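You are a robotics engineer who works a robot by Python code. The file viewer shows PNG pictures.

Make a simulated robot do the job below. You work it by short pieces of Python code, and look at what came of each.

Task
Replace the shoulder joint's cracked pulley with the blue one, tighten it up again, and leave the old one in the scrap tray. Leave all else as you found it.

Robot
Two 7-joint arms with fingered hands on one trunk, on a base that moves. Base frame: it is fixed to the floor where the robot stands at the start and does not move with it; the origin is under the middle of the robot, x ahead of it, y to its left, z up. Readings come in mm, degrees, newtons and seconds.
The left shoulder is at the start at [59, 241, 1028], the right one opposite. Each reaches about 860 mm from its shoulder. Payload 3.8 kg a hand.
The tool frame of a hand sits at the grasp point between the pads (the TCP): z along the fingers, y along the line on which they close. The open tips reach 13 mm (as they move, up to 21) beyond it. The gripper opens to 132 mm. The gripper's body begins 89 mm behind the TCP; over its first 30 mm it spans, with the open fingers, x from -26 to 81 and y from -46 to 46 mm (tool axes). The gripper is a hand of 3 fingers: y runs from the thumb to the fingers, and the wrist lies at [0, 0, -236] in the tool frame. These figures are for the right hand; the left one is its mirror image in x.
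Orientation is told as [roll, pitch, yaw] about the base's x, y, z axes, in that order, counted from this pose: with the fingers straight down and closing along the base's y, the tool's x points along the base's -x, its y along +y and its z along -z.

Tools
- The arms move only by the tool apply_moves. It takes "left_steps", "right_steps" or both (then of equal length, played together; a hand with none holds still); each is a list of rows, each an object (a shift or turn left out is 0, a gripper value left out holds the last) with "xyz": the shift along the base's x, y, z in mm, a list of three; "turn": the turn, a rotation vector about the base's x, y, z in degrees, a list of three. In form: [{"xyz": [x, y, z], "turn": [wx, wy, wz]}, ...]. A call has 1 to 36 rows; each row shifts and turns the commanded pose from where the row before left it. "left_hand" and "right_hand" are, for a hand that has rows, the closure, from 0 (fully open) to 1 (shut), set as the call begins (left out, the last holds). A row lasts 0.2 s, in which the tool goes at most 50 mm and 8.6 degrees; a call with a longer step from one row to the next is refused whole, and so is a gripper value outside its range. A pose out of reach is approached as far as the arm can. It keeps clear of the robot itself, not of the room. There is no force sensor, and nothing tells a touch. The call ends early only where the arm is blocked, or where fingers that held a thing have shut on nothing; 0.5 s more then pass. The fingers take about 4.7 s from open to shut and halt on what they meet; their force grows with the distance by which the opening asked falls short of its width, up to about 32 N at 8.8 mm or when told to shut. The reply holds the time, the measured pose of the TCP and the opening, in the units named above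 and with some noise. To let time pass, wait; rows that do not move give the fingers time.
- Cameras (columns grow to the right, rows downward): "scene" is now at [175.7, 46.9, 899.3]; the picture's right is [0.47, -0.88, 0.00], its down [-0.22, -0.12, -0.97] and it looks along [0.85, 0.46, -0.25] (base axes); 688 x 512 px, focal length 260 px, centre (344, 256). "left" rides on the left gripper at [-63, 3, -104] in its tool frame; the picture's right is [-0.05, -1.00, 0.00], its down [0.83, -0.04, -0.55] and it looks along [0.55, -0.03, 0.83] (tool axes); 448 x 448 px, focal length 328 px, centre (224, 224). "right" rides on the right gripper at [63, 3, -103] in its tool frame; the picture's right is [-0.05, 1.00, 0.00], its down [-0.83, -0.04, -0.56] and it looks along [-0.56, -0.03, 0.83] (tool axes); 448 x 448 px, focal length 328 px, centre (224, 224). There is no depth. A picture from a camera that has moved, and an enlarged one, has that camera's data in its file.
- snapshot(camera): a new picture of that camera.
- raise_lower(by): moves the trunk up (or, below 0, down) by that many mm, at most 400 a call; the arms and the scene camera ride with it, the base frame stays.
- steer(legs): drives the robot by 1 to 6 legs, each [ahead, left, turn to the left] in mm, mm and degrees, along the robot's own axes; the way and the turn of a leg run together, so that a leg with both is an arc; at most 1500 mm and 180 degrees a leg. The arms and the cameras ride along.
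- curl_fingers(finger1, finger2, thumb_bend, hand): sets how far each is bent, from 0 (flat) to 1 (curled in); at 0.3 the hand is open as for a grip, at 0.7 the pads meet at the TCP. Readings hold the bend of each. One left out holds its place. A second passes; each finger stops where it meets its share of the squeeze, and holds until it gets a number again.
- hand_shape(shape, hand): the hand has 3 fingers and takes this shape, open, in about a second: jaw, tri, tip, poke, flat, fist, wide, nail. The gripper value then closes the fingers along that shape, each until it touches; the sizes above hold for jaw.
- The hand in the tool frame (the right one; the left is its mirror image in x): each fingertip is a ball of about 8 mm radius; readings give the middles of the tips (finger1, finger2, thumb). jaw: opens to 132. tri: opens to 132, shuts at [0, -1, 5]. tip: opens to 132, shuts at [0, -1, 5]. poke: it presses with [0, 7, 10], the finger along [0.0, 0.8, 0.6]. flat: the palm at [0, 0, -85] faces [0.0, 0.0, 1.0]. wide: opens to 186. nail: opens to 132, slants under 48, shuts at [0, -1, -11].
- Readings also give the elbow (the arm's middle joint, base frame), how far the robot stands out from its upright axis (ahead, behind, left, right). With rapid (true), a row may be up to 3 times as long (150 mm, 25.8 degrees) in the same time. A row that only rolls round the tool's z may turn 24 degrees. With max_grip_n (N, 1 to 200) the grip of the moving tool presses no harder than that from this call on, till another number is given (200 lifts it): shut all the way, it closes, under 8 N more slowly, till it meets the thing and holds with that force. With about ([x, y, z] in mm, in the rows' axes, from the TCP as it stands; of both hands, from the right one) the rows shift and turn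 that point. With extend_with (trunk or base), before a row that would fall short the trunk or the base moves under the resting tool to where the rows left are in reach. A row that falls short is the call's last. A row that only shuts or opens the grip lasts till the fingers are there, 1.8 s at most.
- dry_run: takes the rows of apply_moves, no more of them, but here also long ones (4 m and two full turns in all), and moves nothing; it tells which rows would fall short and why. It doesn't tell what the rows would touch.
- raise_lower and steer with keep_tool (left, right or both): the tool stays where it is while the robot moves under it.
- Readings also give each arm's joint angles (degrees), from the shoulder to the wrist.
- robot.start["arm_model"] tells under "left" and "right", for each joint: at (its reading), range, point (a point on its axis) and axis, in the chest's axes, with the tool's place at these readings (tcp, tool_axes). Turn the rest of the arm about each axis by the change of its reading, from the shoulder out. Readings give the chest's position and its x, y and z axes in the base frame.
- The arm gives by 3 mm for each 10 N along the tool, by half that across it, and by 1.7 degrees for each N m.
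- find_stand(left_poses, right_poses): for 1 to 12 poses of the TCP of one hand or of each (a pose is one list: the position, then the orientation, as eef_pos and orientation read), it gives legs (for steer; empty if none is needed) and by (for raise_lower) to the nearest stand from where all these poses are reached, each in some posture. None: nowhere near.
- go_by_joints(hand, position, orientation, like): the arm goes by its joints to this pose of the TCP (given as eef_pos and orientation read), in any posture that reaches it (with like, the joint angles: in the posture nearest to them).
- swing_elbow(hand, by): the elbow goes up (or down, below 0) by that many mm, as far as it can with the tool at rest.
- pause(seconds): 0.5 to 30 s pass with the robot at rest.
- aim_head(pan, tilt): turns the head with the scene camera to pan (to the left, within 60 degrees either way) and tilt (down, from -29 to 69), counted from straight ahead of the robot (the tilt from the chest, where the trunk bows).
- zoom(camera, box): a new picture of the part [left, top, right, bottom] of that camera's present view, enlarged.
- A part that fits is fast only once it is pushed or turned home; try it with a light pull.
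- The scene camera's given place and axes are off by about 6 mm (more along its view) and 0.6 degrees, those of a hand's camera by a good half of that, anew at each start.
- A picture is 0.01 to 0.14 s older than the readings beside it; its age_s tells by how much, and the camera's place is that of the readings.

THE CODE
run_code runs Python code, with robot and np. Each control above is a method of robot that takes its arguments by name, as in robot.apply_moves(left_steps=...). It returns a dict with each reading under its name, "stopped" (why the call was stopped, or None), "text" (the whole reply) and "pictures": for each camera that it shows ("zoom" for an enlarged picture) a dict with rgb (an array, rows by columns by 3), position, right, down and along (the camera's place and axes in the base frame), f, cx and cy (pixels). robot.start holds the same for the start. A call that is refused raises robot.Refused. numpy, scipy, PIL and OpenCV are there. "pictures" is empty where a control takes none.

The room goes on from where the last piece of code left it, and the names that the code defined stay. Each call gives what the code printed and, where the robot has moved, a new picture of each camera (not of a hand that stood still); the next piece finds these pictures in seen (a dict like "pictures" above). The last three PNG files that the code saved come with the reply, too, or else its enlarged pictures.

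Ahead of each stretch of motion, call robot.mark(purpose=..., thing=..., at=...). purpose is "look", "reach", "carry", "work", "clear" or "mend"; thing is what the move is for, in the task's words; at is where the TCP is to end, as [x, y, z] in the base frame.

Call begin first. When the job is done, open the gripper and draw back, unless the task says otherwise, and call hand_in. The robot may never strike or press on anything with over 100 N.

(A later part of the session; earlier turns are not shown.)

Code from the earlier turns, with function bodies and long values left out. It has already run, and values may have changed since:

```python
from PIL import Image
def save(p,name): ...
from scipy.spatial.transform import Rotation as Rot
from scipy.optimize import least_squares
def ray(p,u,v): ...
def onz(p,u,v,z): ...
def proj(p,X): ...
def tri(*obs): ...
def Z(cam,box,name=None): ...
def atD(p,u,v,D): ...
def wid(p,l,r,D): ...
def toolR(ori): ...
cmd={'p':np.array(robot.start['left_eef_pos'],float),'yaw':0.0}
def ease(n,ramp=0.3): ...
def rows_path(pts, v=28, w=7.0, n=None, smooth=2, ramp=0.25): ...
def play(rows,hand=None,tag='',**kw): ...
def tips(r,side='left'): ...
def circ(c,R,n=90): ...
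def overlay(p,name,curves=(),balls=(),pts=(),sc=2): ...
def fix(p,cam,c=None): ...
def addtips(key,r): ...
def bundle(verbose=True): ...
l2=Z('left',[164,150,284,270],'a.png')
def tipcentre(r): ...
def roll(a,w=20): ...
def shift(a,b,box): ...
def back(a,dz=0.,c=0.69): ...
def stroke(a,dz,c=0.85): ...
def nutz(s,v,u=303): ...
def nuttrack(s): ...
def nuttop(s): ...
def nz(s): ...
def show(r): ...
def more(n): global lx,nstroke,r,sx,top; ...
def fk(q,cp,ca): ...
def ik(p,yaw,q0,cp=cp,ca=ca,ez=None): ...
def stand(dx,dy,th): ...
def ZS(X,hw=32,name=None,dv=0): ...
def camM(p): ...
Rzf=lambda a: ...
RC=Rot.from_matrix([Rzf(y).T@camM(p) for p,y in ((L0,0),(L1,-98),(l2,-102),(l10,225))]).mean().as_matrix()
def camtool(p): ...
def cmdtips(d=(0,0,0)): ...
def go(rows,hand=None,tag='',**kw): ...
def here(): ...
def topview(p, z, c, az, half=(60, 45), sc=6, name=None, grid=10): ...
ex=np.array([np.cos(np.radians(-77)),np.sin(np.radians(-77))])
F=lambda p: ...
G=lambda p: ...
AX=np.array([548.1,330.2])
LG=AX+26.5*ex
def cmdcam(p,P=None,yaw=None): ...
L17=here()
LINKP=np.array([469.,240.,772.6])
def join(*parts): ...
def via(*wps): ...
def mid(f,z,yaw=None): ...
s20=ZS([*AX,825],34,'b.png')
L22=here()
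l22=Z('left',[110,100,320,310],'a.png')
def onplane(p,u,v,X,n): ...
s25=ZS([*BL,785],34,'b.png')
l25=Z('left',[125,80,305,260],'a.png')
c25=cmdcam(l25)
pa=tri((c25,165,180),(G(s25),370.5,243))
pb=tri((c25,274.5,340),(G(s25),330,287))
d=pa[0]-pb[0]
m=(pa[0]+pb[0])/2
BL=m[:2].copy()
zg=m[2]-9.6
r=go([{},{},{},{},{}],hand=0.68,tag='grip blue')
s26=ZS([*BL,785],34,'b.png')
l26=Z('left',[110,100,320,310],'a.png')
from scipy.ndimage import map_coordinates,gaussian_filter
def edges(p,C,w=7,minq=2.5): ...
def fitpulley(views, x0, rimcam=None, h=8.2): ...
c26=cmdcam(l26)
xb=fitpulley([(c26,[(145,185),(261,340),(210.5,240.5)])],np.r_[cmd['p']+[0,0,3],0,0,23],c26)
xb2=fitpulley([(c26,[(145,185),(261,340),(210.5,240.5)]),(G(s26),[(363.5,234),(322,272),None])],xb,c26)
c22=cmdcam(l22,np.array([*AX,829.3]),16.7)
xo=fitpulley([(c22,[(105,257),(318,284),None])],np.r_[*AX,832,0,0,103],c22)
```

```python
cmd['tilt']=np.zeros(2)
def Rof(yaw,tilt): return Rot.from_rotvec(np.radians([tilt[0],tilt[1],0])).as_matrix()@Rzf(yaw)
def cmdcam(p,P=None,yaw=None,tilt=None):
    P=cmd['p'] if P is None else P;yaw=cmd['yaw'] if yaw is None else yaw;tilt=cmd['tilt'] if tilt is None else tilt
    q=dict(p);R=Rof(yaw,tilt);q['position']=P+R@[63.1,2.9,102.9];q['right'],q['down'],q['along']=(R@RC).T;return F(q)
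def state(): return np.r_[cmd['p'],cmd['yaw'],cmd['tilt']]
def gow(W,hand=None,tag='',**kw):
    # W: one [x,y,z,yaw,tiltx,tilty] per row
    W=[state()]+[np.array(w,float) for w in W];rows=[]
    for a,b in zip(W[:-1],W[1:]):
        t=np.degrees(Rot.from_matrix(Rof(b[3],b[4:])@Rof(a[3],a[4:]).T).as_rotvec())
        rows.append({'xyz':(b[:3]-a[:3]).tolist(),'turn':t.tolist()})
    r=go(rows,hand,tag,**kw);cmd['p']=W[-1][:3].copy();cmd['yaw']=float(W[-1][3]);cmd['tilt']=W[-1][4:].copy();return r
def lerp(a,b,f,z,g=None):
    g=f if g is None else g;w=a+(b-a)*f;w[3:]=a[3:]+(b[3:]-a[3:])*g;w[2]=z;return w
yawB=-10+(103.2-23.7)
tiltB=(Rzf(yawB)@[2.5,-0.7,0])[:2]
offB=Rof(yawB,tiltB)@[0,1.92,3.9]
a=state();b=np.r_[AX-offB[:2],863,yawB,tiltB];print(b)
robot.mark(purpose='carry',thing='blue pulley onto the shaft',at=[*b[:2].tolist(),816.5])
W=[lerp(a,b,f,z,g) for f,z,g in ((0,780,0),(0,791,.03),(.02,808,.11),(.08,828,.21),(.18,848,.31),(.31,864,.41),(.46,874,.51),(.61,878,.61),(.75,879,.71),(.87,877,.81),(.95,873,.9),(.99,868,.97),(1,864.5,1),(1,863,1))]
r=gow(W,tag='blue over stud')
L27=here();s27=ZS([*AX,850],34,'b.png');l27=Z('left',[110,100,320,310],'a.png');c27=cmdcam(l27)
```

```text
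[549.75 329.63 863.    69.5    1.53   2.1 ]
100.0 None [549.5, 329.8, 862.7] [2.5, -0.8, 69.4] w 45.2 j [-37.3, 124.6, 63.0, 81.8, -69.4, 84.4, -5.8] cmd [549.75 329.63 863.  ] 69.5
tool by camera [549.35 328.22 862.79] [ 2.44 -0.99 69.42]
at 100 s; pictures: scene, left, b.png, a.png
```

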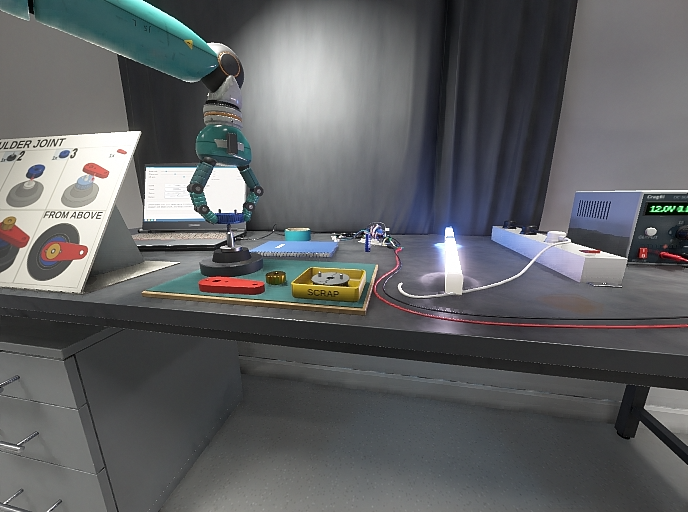

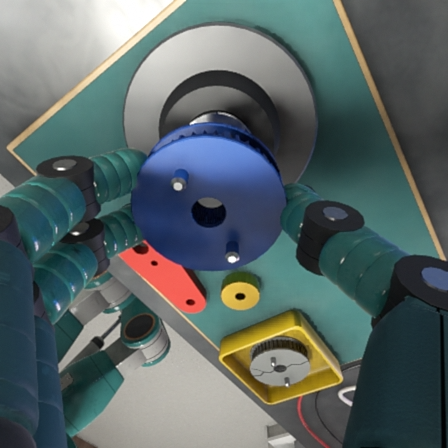

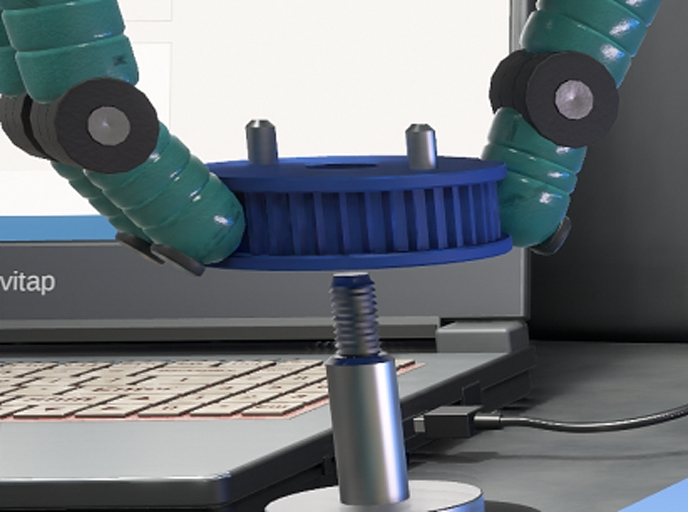

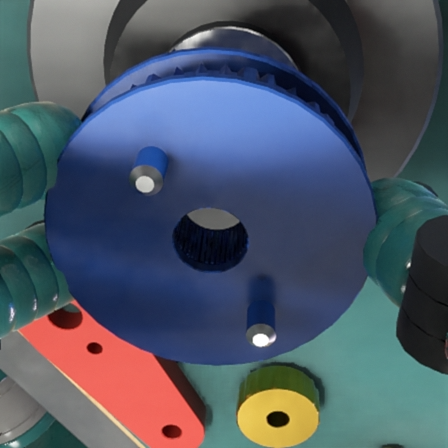

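```python
x27=fitpulley([(c27,[(145,185),(261,340),(210.5,240.5)]),(G(s27),[(260,121.5),(420,125),(342,166)])],np.r_[*AX,867,0,0,103],c27);print(x27)
q=G(s27);Dj=np.linalg.norm(AX-q['position'][:2]);print('stud',atD(q,352,275,Dj),'hole',atD(q,342,166,Dj))
R_=Rof(x27[5],x27[3:5])
overlay(q,'a.png',curves=[x27[:3]+circ([0,0,0],28)@R_.T,x27[:3]+circ([0,0,-15.2],28)@R_.T,circ([*AX,831],6,20),circ([*AX,805],19)])
overlay(cmdcam(L27),'b.png',curves=[circ([*AX,805],19),circ([*AX,779.5],54.5)])
overlay(cmdcam(L22,np.array([*AX,829.3]),16.7,[0,0]),'c.png',curves=[circ([*AX,779.5],54.5)],pts=[[*AX,847.1]])
```

```text
res [ 1.2 -0.9  1.2 -2.   0.8 -0.5 -4.  -0.9 -3.4 -1.9 -1.9  1.2] rim 69 0.16416349107776768
[548.14 329.98 866.81   0.18   0.64 103.53]
stud [548.26 330.08 847.08] hole [548.52 329.87 867.03]
at 100 s; pictures: a.png, b.png, c.png
```

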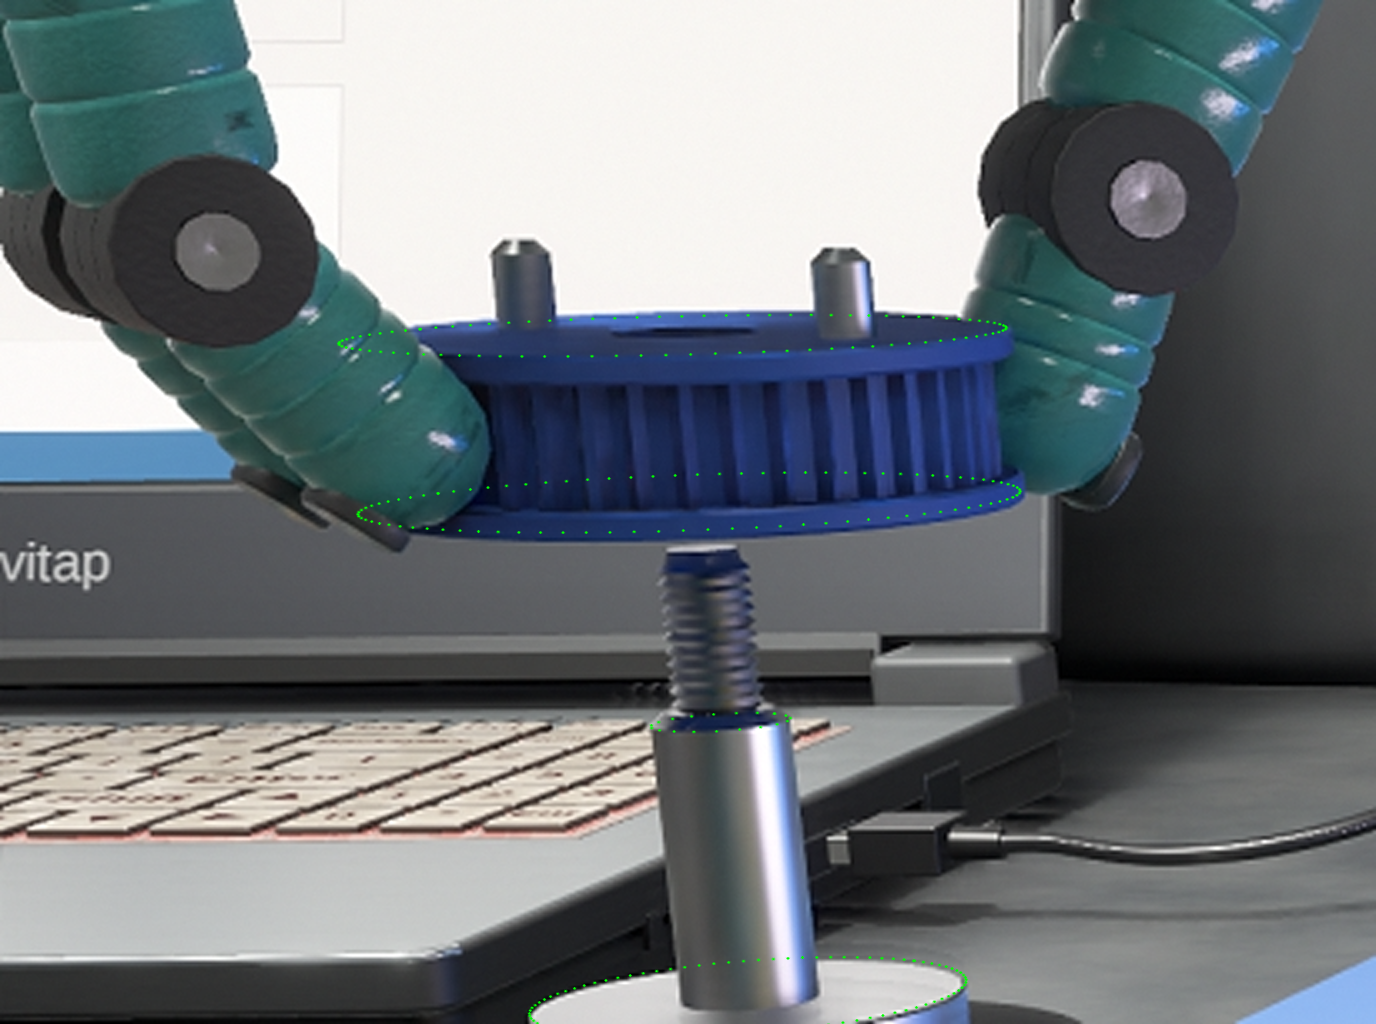

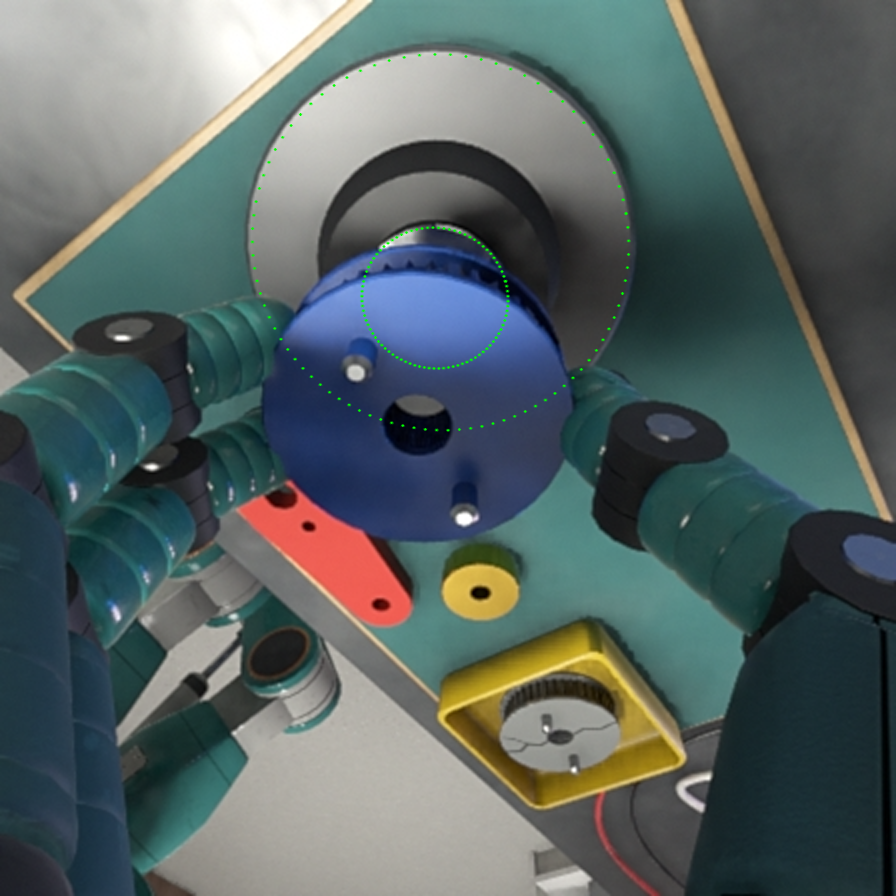

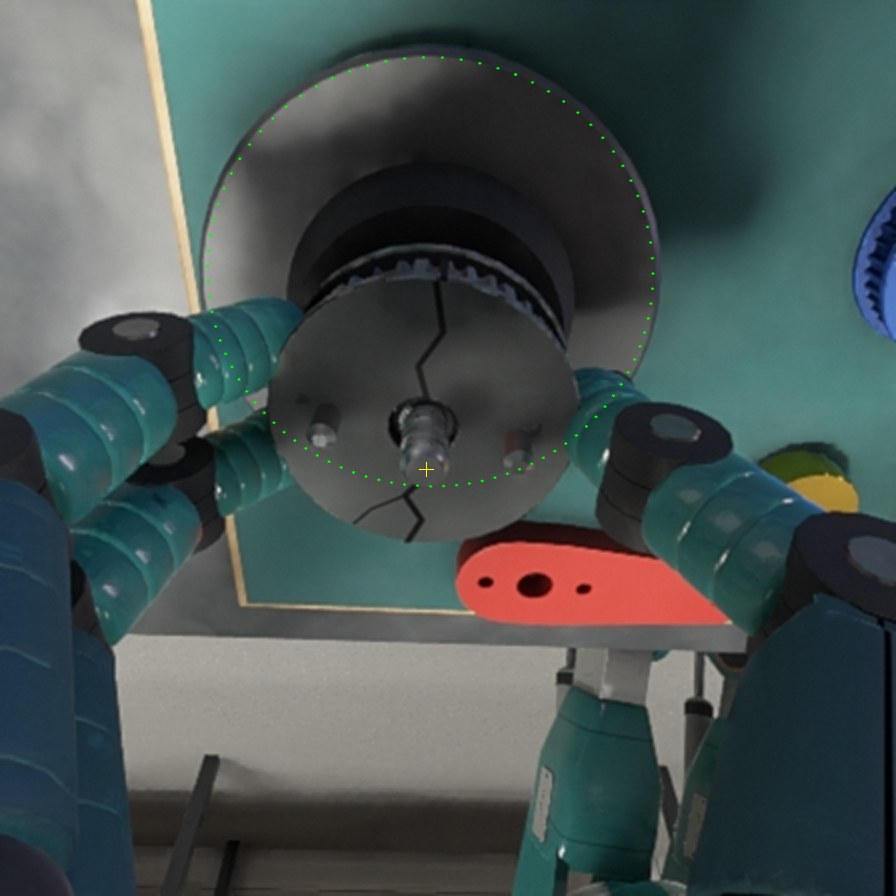

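```python
a=state();a[:2]+=[-0.2,0.15]
def atz(a,z): w=a.copy();w[2]=z;return w
r=gow([atz(a,z) for z in (860,855,850,846,843,840,837)],tag='blue on shaft')
L28=here();s28=ZS([*AX,830],34,'b.png');l28=Z('left',[110,100,320,310],'a.png')
```

```text
101.8 None [550.0, 329.8, 837.1] [2.5, -0.9, 69.4] w 45.2 j [-42.4, 124.7, 64.9, 82.7, -70.3, 80.9, -5.4] cmd [549.55 329.78 837.  ] 69.5
tool by camera [549.92 329.97 837.65] [ 2.52 -0.94 69.45]
at 102 s; pictures: scene, left, b.png, a.png
```

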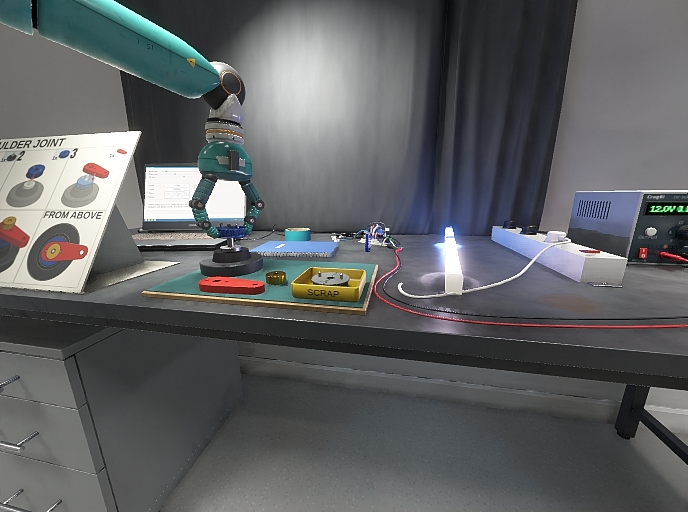

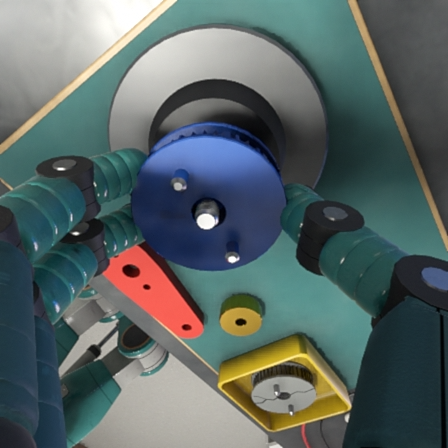

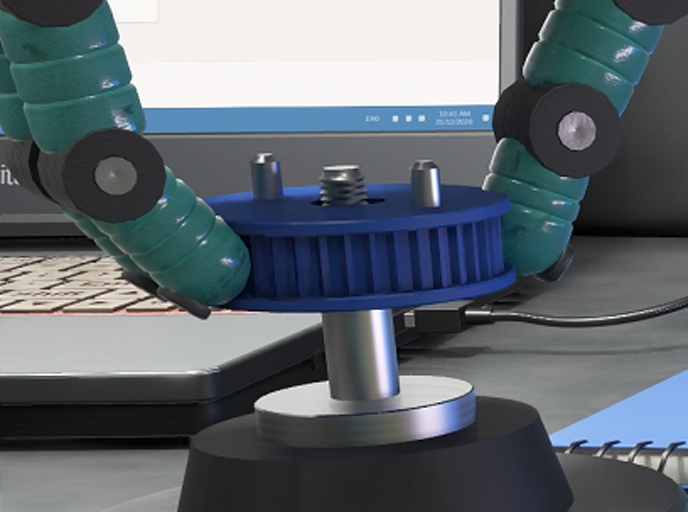

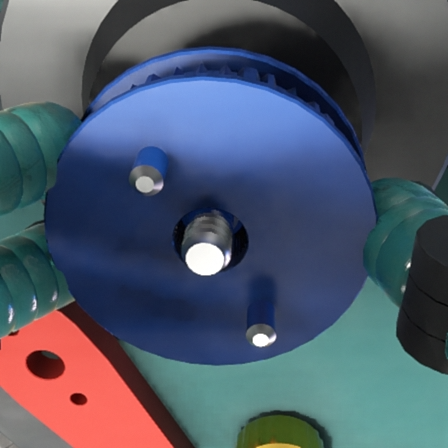

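```python
robot.mark(purpose='work',thing='blue pulley: seat on the collar',at=[*a[:2].tolist(),815.2])
r=gow([atz(a,z) for z in (833,827,821.5,817.5,815.2)],tag='seat blue')
L29=here();s29=ZS([*AX,825],34,'b.png');l29=Z('left',[110,100,320,310],'a.png')
print(s29['cx'],s29['cy'],s20['cx'],s20['cy'],s29['position'],s20['position'])
```

```text
103.1 None [549.4, 330.7, 816.0] [2.5, -0.9, 69.4] w 45.2 j [-44.2, 125.3, 63.4, 83.0, -70.2, 77.5, -5.5] cmd [549.55 329.78 815.2 ] 69.5
tool by camera [548.58 330.02 815.64] [ 2.45 -0.85 69.34]
1488.5 461.8 1497.4 458.4 [219.2 -84.6 899.2] [219.3 -84.6 900. ]
at 103 s; pictures: scene, left, b.png, a.png
```

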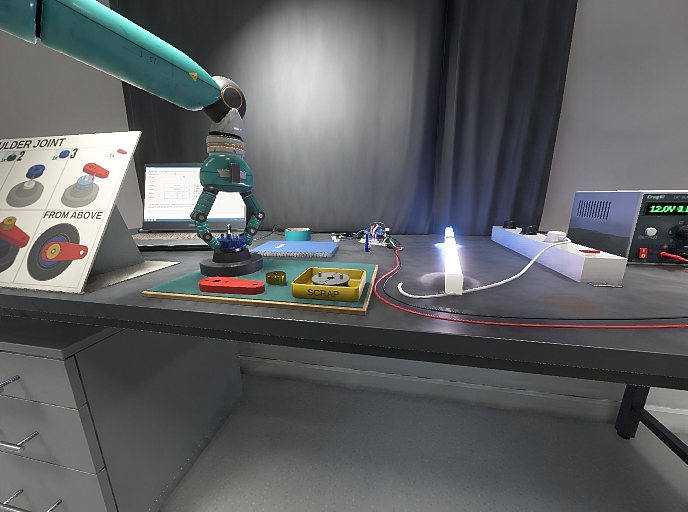

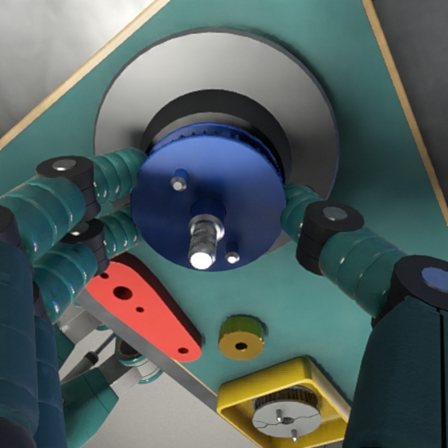

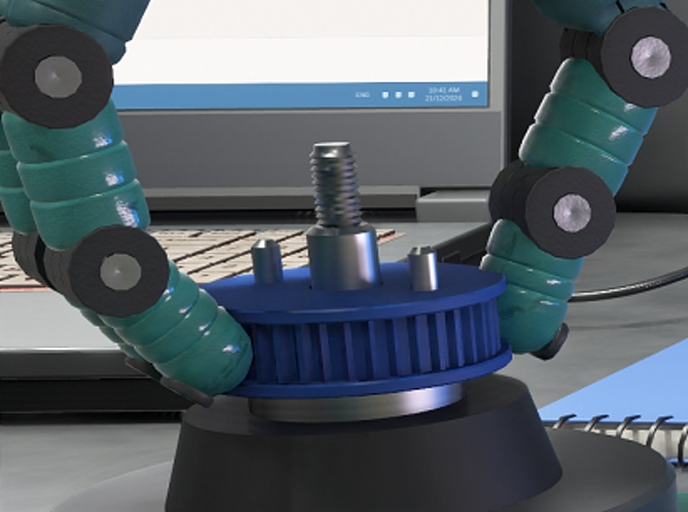

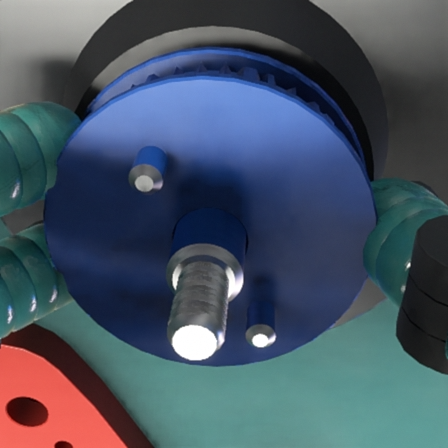

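```python
robot.mark(purpose='clear',thing='blue pulley',at=[*a[:2].tolist(),845])
a=state()
r=gow([a,a,a,a,atz(a,820),atz(a,832),atz(a,845)],hand=0.47,tag='leave blue')
L30=here();s30=ZS([*AX,825],34,'b.png');l30=Z('left',[125,80,305,260],'a.png');c30=cmdcam(l30)
robot.mark(purpose='reach',thing='red link',at=[469,240,773])
a=state();b=np.array([469.5,239.5,795,13.4,0,0])
W=[lerp(a,b,f,z,g) for f,z,g in ((0,856,.05),(.02,868,.15),(.12,876,.28),(.3,877,.42),(.5,873,.56),(.7,863,.7),(.86,847,.83),(.96,827,.94),(1,808,1),(1,795,1))]
r=gow(W,hand=0.15,tag='over link on mat')
L31=here();C31=cmdcam(L31);s31=ZS(LINKP,62)
topview(C31,773.8,cmd['p'],-76.6,(75,35),6,'c.png');
```

```text
105.8 None [549.6, 329.7, 845.8] [2.5, -0.9, 69.2] w 68.3 j [-40.4, 124.6, 63.9, 82.6, -70.0, 82.0, -5.6] cmd [549.55 329.78 845.  ] 69.5
tool by camera [549.05 329.46 845.76] [ 2.51 -0.92 69.38]
108.3 None [468.5, 239.4, 795.0] [0.1, 0.2, 13.2] w 111.6 j [-37.2, 116.6, 59.8, 113.9, -77.8, 72.2, -38.4] cmd [469.5 239.5 795. ] 13.4
tool by camera [467.76 239.37 795.56] [ 0.01  0.05 13.29]
at 108 s; pictures: scene, left, b.png, a.png, c.png
```

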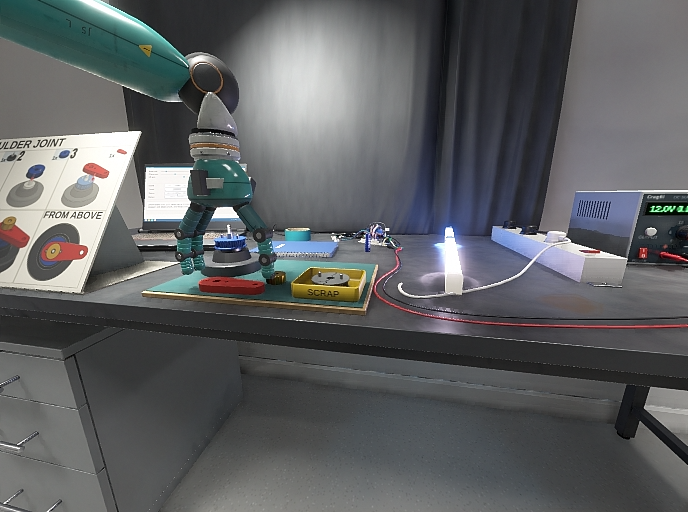

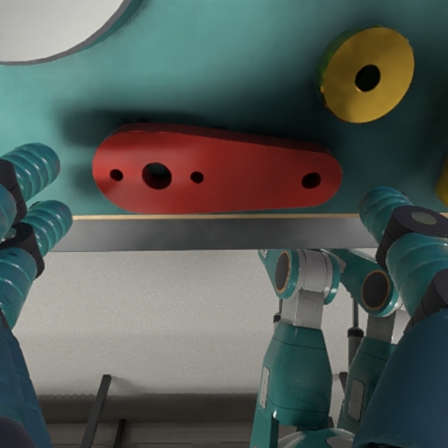

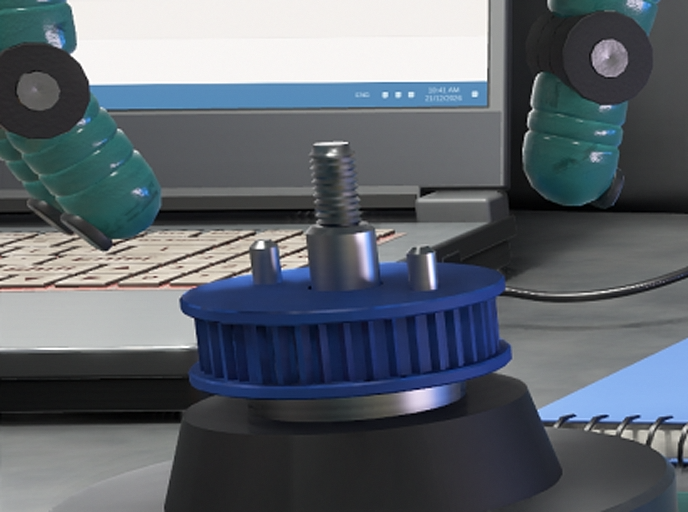

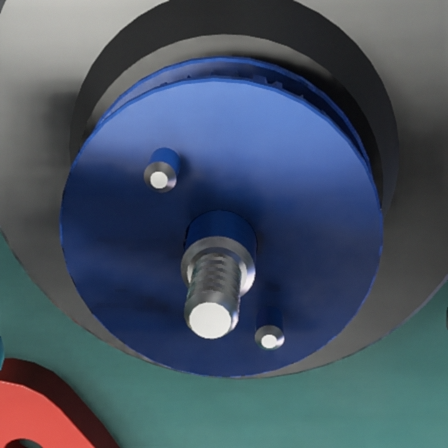

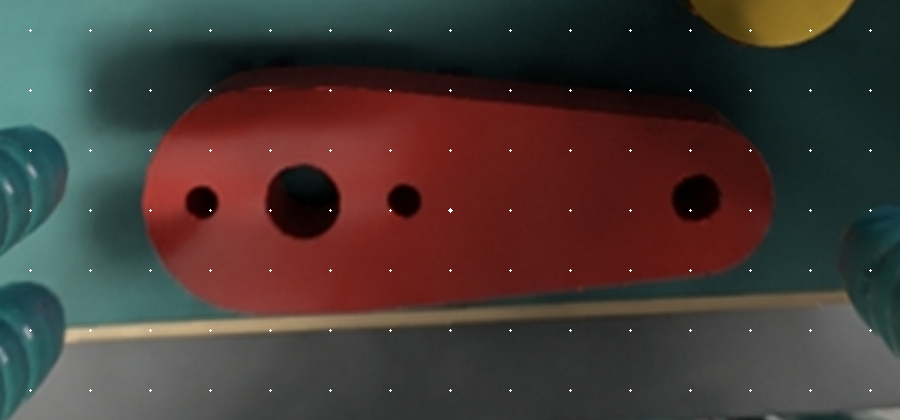

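```python
pa=tri((c30,159,180),(G(s30),263,242));pb=tri((c30,269,341.5),(G(s30),421,248));stud=tri((c30,209.5,320.5),(G(s30),331,144));print(pa,pb,stud)
d=pb[0]-pa[0];PINAZ=np.degrees(np.arctan2(d[1],d[0]));print(PINAZ,np.linalg.norm(d),(pa[0]+pb[0])/2)
d=onz(c30,269,341.5,828.5)-onz(c30,159,180,828.5);print(np.degrees(np.arctan2(d[1],d[0])))
ey=np.array([-ex[1],ex[0]])
a=state();b=a.copy();b[:2]+=1.0*ex+1.0*ey;b[3]=14.0
r=gow([lerp(a,b,f,z) for f,z in ((.4,790),(.9,781),(1,775.5),(1,773.1))],tag='at link')
r=gow([state()]*4,hand=0.345,tag='grip link');r32=r
L32=here();s32=ZS(LINKP,62,'b.png');print(r['left_fingertips'])
A=topview(cmdcam(L32),cmd['p'][2],cmd['p'],cmd['yaw']-90,(65,25),7);B=topview(cmdcam(L17),cmd['p'][2],cmd['p'],cmd['yaw']-90,(65,25),7);Image.fromarray(np.vstack([A,B])).save('a.png')
```

```text
(array([544.03, 347.11, 828.33]), [0.08, 0.08]) (array([551.82, 313.63, 828.32]), [0.05, 0.05]) (array([548.18, 330.61, 847.11]), [0.15, 0.15])
-76.90569841353407 34.376917150109946 [547.93 330.37 828.32]
-76.86107161484136
109.5 None [468.9, 237.6, 773.1] [-0.1, 0.0, 13.8] w 111.6 j [-43.8, 118.0, 62.8, 113.4, -79.8, 68.8, -37.1] cmd [470.7  238.75 773.1 ] 14.0
111.2 None [468.8, 237.7, 773.5] [0.0, 0.0, 13.8] w 93.7 j [-43.7, 118.0, 62.8, 113.5, -79.9, 68.9, -37.1] cmd [470.7  238.75 773.1 ] 14.0
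tool by camera [469.31 236.88 773.72] [-0.02  0.02 13.9 ]
[[-11.7, 56.0, 4.9], [13.4, 55.0, 4.6], [-0.2, -56.8, 4.2]]
at 111 s; pictures: scene, left, b.png, a.png
```

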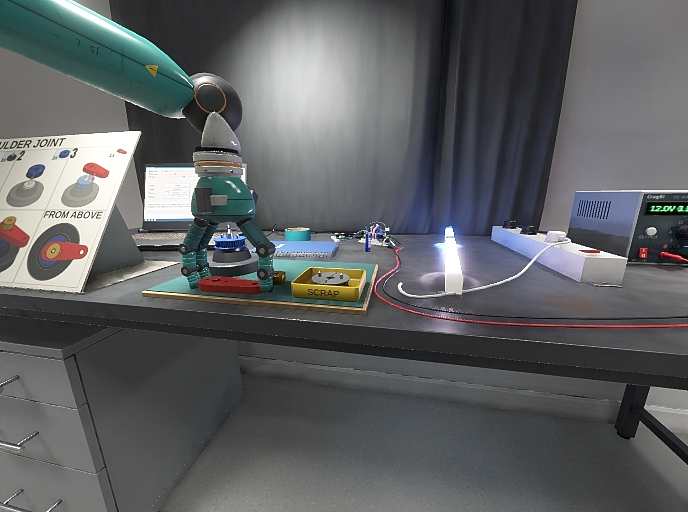

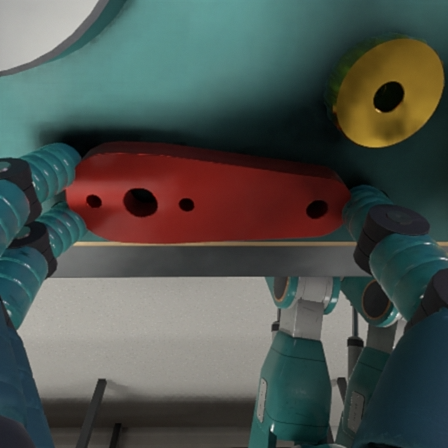

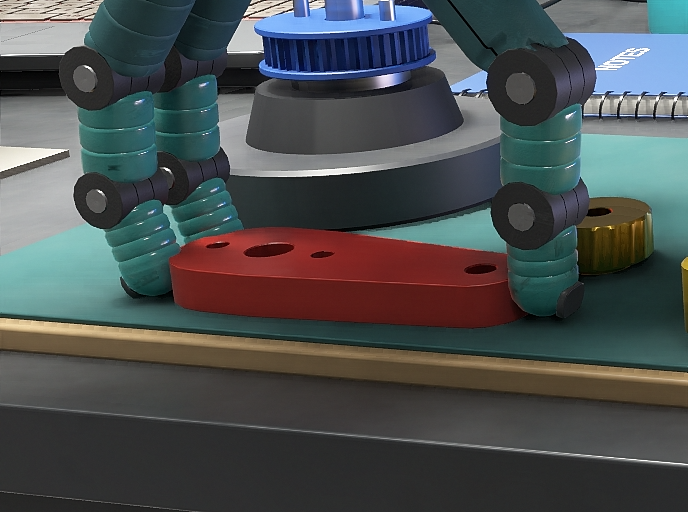

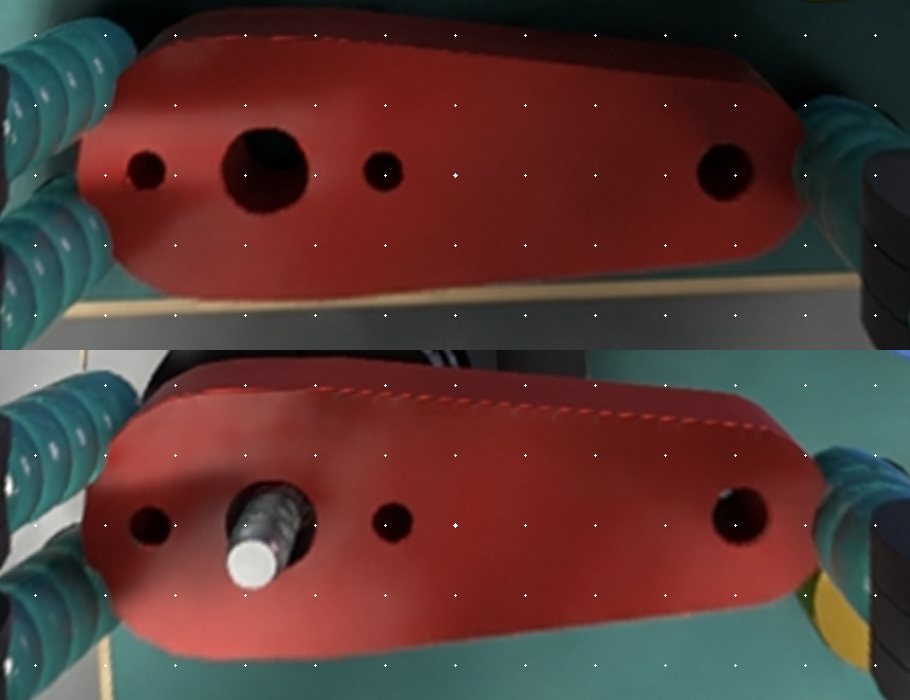

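```python
a=state();b=np.r_[AX+27.3*ex-0.3*ey,864.5,13.35,0,0]
robot.mark(purpose='carry',thing='red link onto shaft and pins',at=[*b[:2].tolist(),833])
W=[lerp(a,b,f,z) for f,z in ((0,777),(0,787),(0,805),(.04,828),(.14,851),(.3,868),(.5,877),(.7,879),(.87,877),(.97,872),(1,867),(1,864.5))]
r=gow(W,tag='link over stud')
L33=here();s33=ZS([*LG,845],50,'b.png');l33=Z('left',[40,110,220,290],'a.png');l33b=Z('left',[270,160,370,260],'c.png');c33=cmdcam(l33);c33b=cmdcam(l33b)
```

```text
114.1 None [554.1, 303.3, 865.4] [0.0, -0.2, 13.3] w 93.8 j [-39.6, 124.0, 67.8, 85.4, -70.0, 82.9, -58.1] cmd [553.95 303.53 864.5 ] 13.3
tool by camera [552.88 303.74 864.22] [-0.   -0.17 13.38]
at 114 s; pictures: scene, left, b.png, a.png, c.png
```

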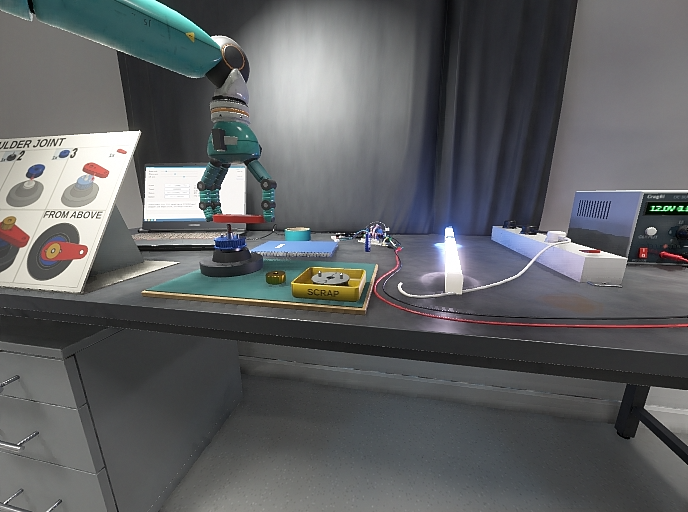

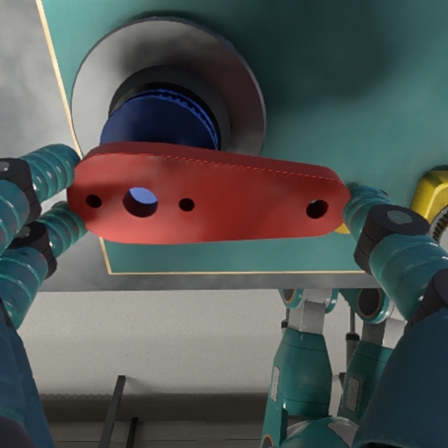

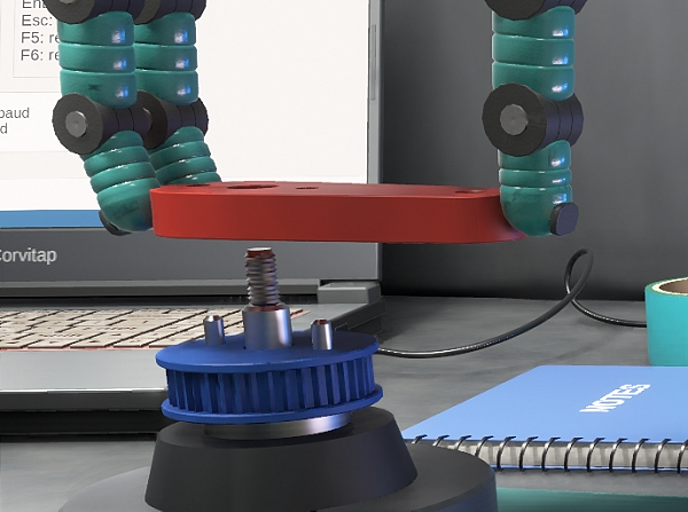

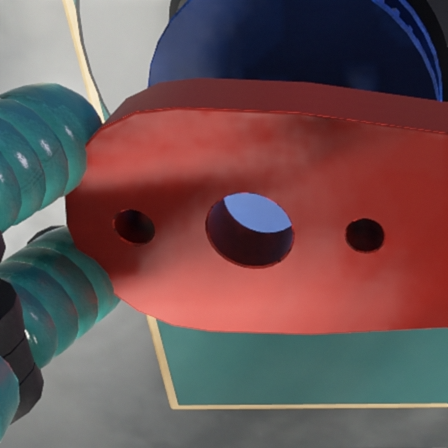

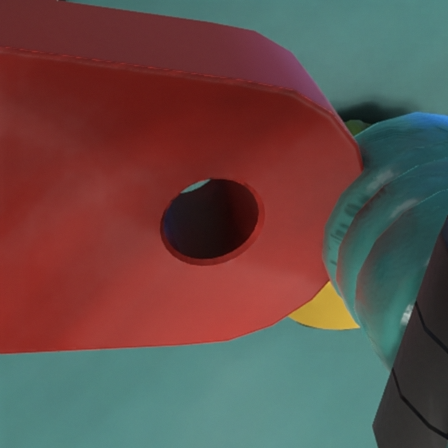

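```python
H=[tri((c33,133.5,227),(G(s33),198,185.5)),tri((c33,250.5,230.5),(G(s33),252,186.5)),tri((c33,365,235.5),(G(s33),307,188)),tri((c33b,212.5,222),(G(s33),470,192))]
for h in H: print(h)
d=H[3][0]-H[0][0];print(np.degrees(np.arctan2(d[1],d[0])),np.linalg.norm(d),np.degrees(d[2]/83))
print(pa[0],pb[0],atD(G(s33),259,250,Dj))
```

```text
(array([544.16, 346.81, 864.11]), [0.02, 0.02])
(array([548.08, 330.18, 864.03]), [0.08, 0.08])
(array([551.82, 313.59, 863.92]), [0.0, 0.0])
(array([562.71, 265.66, 863.61]), [0.22, 0.22])
-77.1270104623931 83.24343241226018 -0.3436307088994157
[544.03 347.11 828.33] [551.82 313.63 828.32] [548.   330.2  847.08]
at 114 s; pictures: none, as the robot has not moved
```

```python
a=state();a[3]+=0.15;a[:2]+=[0,0.15]
r=gow([atz(a,z) for z in (861,855,849,845,842,839.5,837)],tag='link on pins')
L34=here();s34=ZS([*LG,830],52,'b.png');l34=Z('left',[40,110,220,290],'a.png')
```

```text
115.9 None [554.1, 304.0, 837.0] [0.0, -0.2, 13.3] w 93.8 j [-41.8, 124.5, 65.7, 86.5, -70.2, 78.4, -57.9] cmd [553.95 303.68 837.  ] 13.5
tool by camera [553.94 303.59 836.89] [-0.01 -0.28 13.27]
at 116 s; pictures: scene, left, b.png, a.png
```

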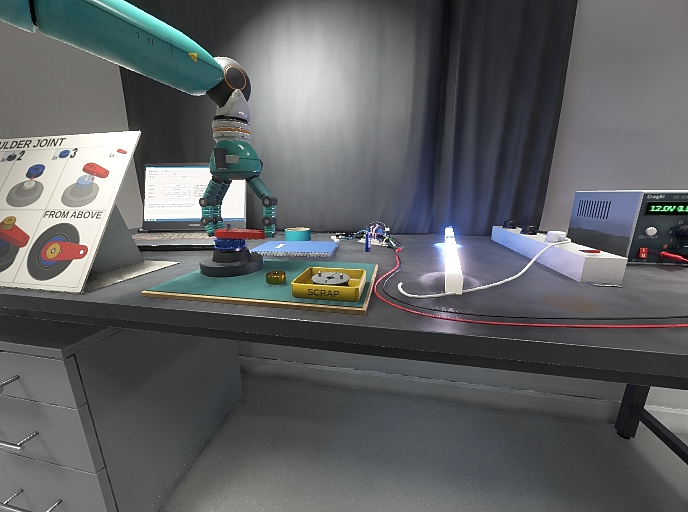

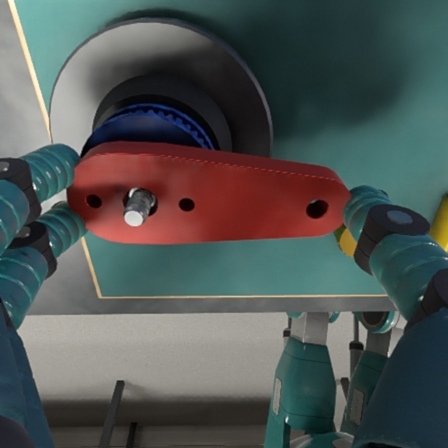

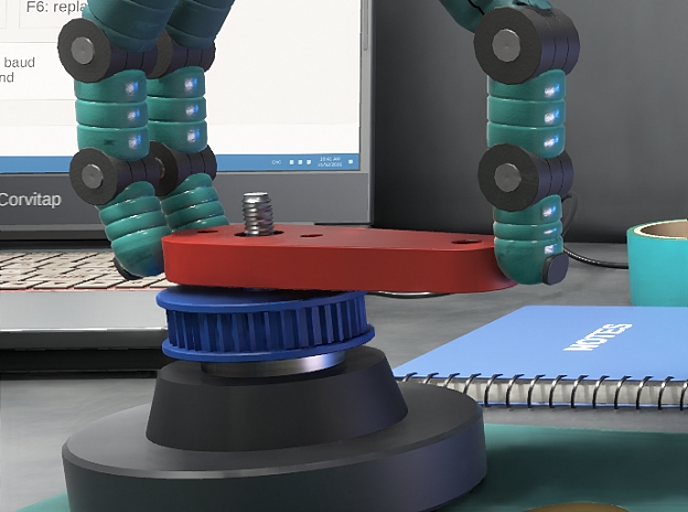

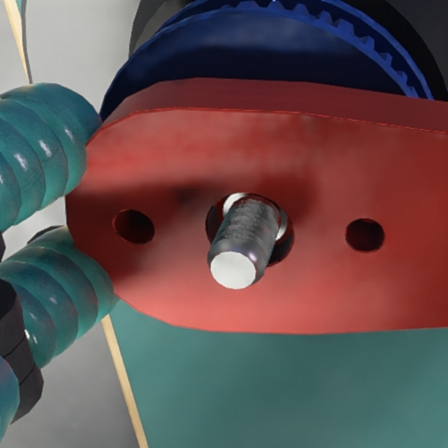

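```python
robot.mark(purpose='work',thing='red link: seat on the pulley',at=[*a[:2].tolist(),832.2])
r=gow([atz(a,z) for z in (834.3,832.2)],tag='seat link')
L35=here();s35=ZS([*LG,830],52,'b.png');l35=Z('left',[40,110,220,290],'a.png');s35b=ZS([*AX,835],30,'c.png')
```

```text
116.4 None [554.7, 303.0, 832.4] [-0.1, -0.3, 13.3] w 93.8 j [-42.1, 124.5, 65.5, 86.6, -70.2, 77.7, -57.9] cmd [553.95 303.68 832.2 ] 13.5
tool by camera [554.22 302.51 833.87] [-0.08 -0.31 13.23]
at 116 s; pictures: scene, left, b.png, a.png, c.png
```

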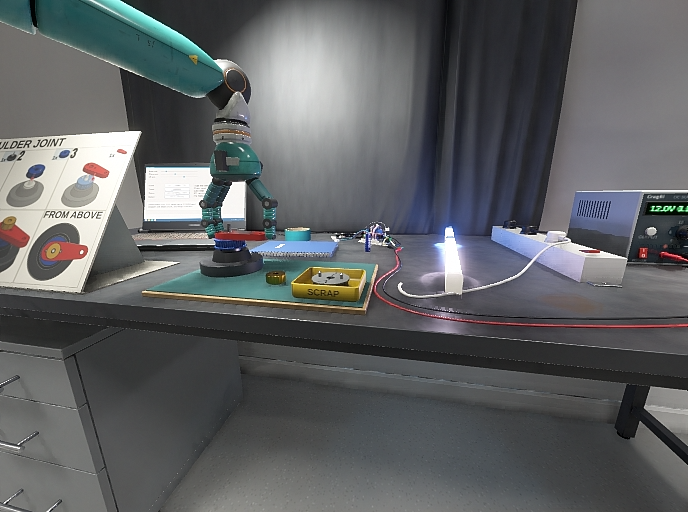

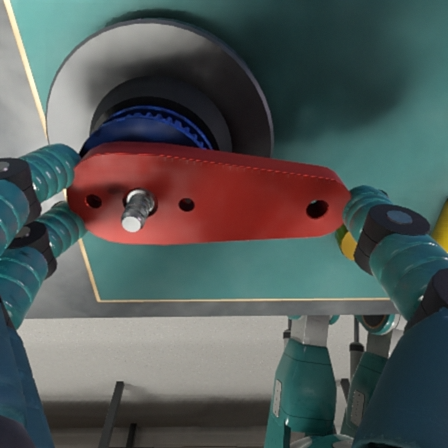

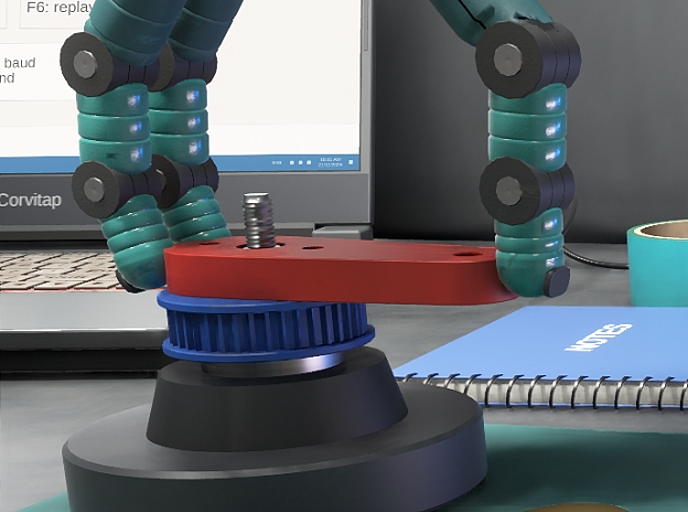

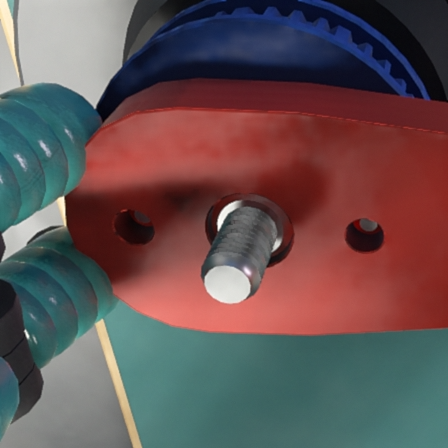

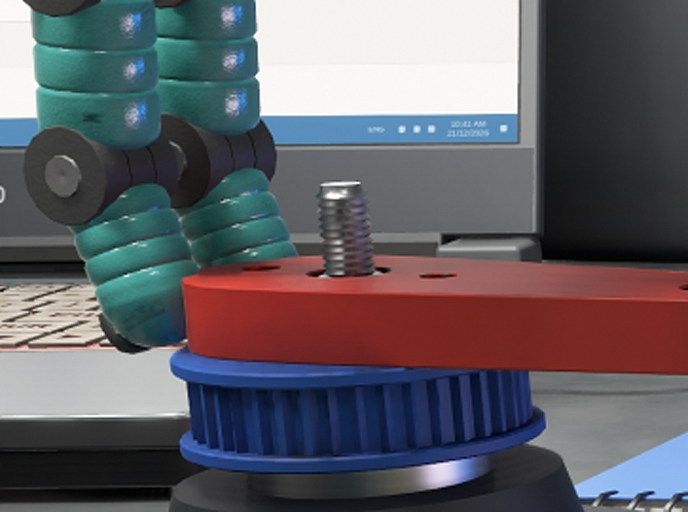

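```python
a=state()
robot.mark(purpose='clear',thing='red link',at=[*a[:2].tolist(),856])
r=gow([a,a,a,atz(a,836),atz(a,845),atz(a,856)],hand=0.17,tag='leave link')
L36=here()
NP=np.array([523.0,199.0])
robot.mark(purpose='reach',thing='thumb nut',at=[*NP.tolist(),776])
r=go(rows_path([[553,300,885,36],[*NP,884,108],[*NP,835,120],[*NP,797,120]],v=26,w=8.3,ramp=.15),hand=0.64,tag='over nut')
L37=here();l37=Z('left',[134,90,294,250],'a.png');c37=cmdcam(l37);s37=ZS([*NP,780],36,'b.png')
```

```text
118.7 None [553.6, 302.9, 856.3] [-0.1, -0.3, 13.3] w 111.2 j [-39.2, 124.1, 66.0, 86.0, -69.8, 81.3, -58.1] cmd [553.95 303.68 856.  ] 13.5
tool by camera [553.24 303.54 856.59] [-0.05 -0.38 13.29]
122.8 None [521.6, 198.8, 796.8] [0.2, 0.2, 120.0] w 47.3 j [-40.1, 129.2, 61.9, 103.9, -73.0, 69.4, 69.0] cmd [523. 199. 797.] 120.0
tool by camera [521.17 198.58 797.16] [  0.1    0.16 120.01]
at 123 s; pictures: scene, left, a.png, b.png
```

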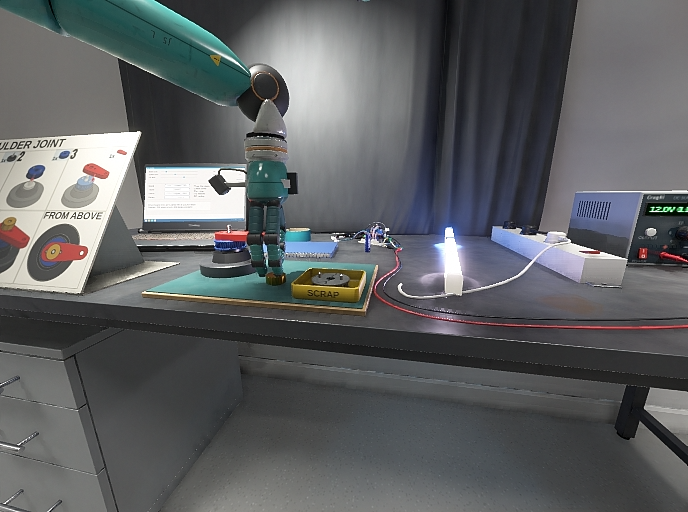

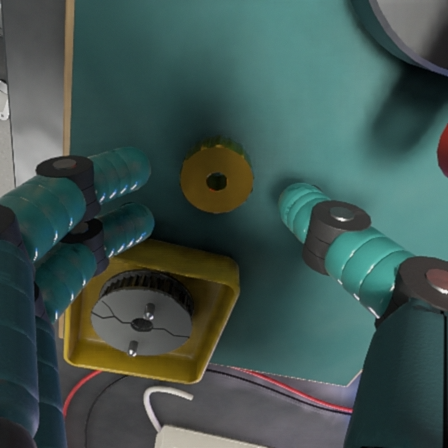

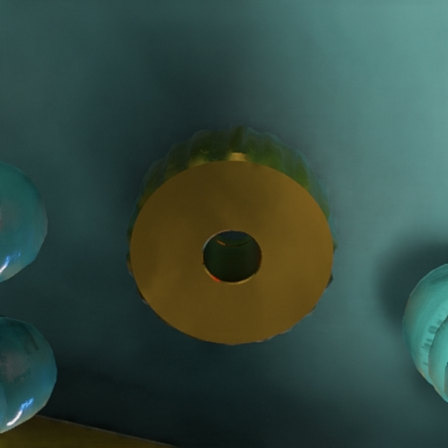

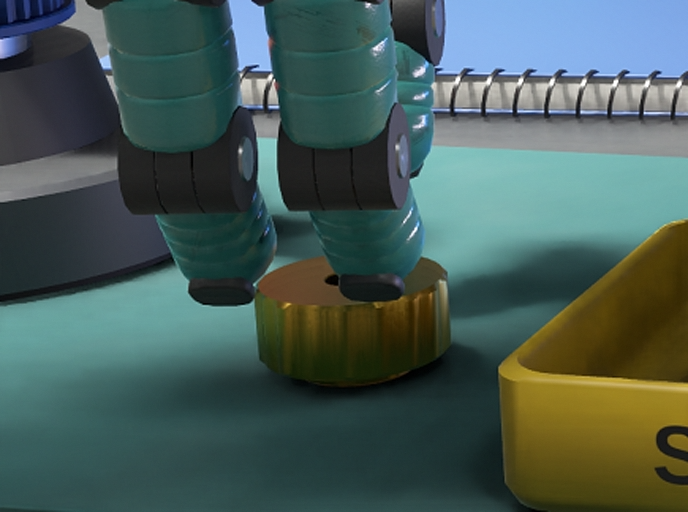

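```python
def fitcirc(c,X0,R,w=(6,3),n=60):
    x=np.array(X0,float)
    for w_ in w:
        E=edges(c,circ(x,R,n),w_,1.5)
        s=least_squares(lambda x:np.array([np.linalg.norm(onz(c,u,v,x[2])-x)-R for u,v in E])*6,x,loss='cauchy');x=s.x
    return x
N=onz(c37,232.5,257,776);print(N,fitcirc(c37,N,15),fitcirc(cmdcam(l2,np.array([547,330.2,851]),-102),[547,330,849],15))
b=np.r_[N[:2]-(Rzf(120)@[0,1.3,0])[:2],776.0,120,0,0];a=state()
assert np.linalg.norm(b[:2]-a[:2])<3
r=gow([lerp(a,b,f,z) for f,z in ((.4,792),(.9,784),(1,778.5),(1,776.0))],tag='at nut')
r=gow([state()]*4,hand=0.85,tag='grip nut');r38=r
L38=here();l38=Z('left',[134,120,294,280],'a.png');c38=cmdcam(l38);s38=ZS([*NP,780],36,'b.png');print(r['left_fingertips'],tipcentre(r))
```

```text
[523.77 199.42 776.  ] [522.93 200.68 779.32] [547.29 328.62 851.5 ]
123.8 None [525.0, 200.2, 776.3] [0.2, 0.2, 120.0] w 47.3 j [-42.1, 130.7, 60.3, 103.1, -73.7, 65.9, 68.9] cmd [524.9  200.07 776.  ] 120.0
125.4 None [525.1, 200.0, 776.4] [0.1, 0.2, 120.0] w 25.5 j [-42.1, 130.7, 60.3, 103.1, -73.8, 65.9, 68.9] cmd [524.9  200.07 776.  ] 120.0
tool by camera [524.43 199.09 775.04] [  0.12   0.22 120.07]
[[-11.7, 18.6, 5.1], [12.2, 18.7, 5.1], [0.0, -19.5, 3.0]] (array([0.32, 1.45]), np.float64(20.947809047526402))
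at 125 s; pictures: scene, left, a.png, b.png
```

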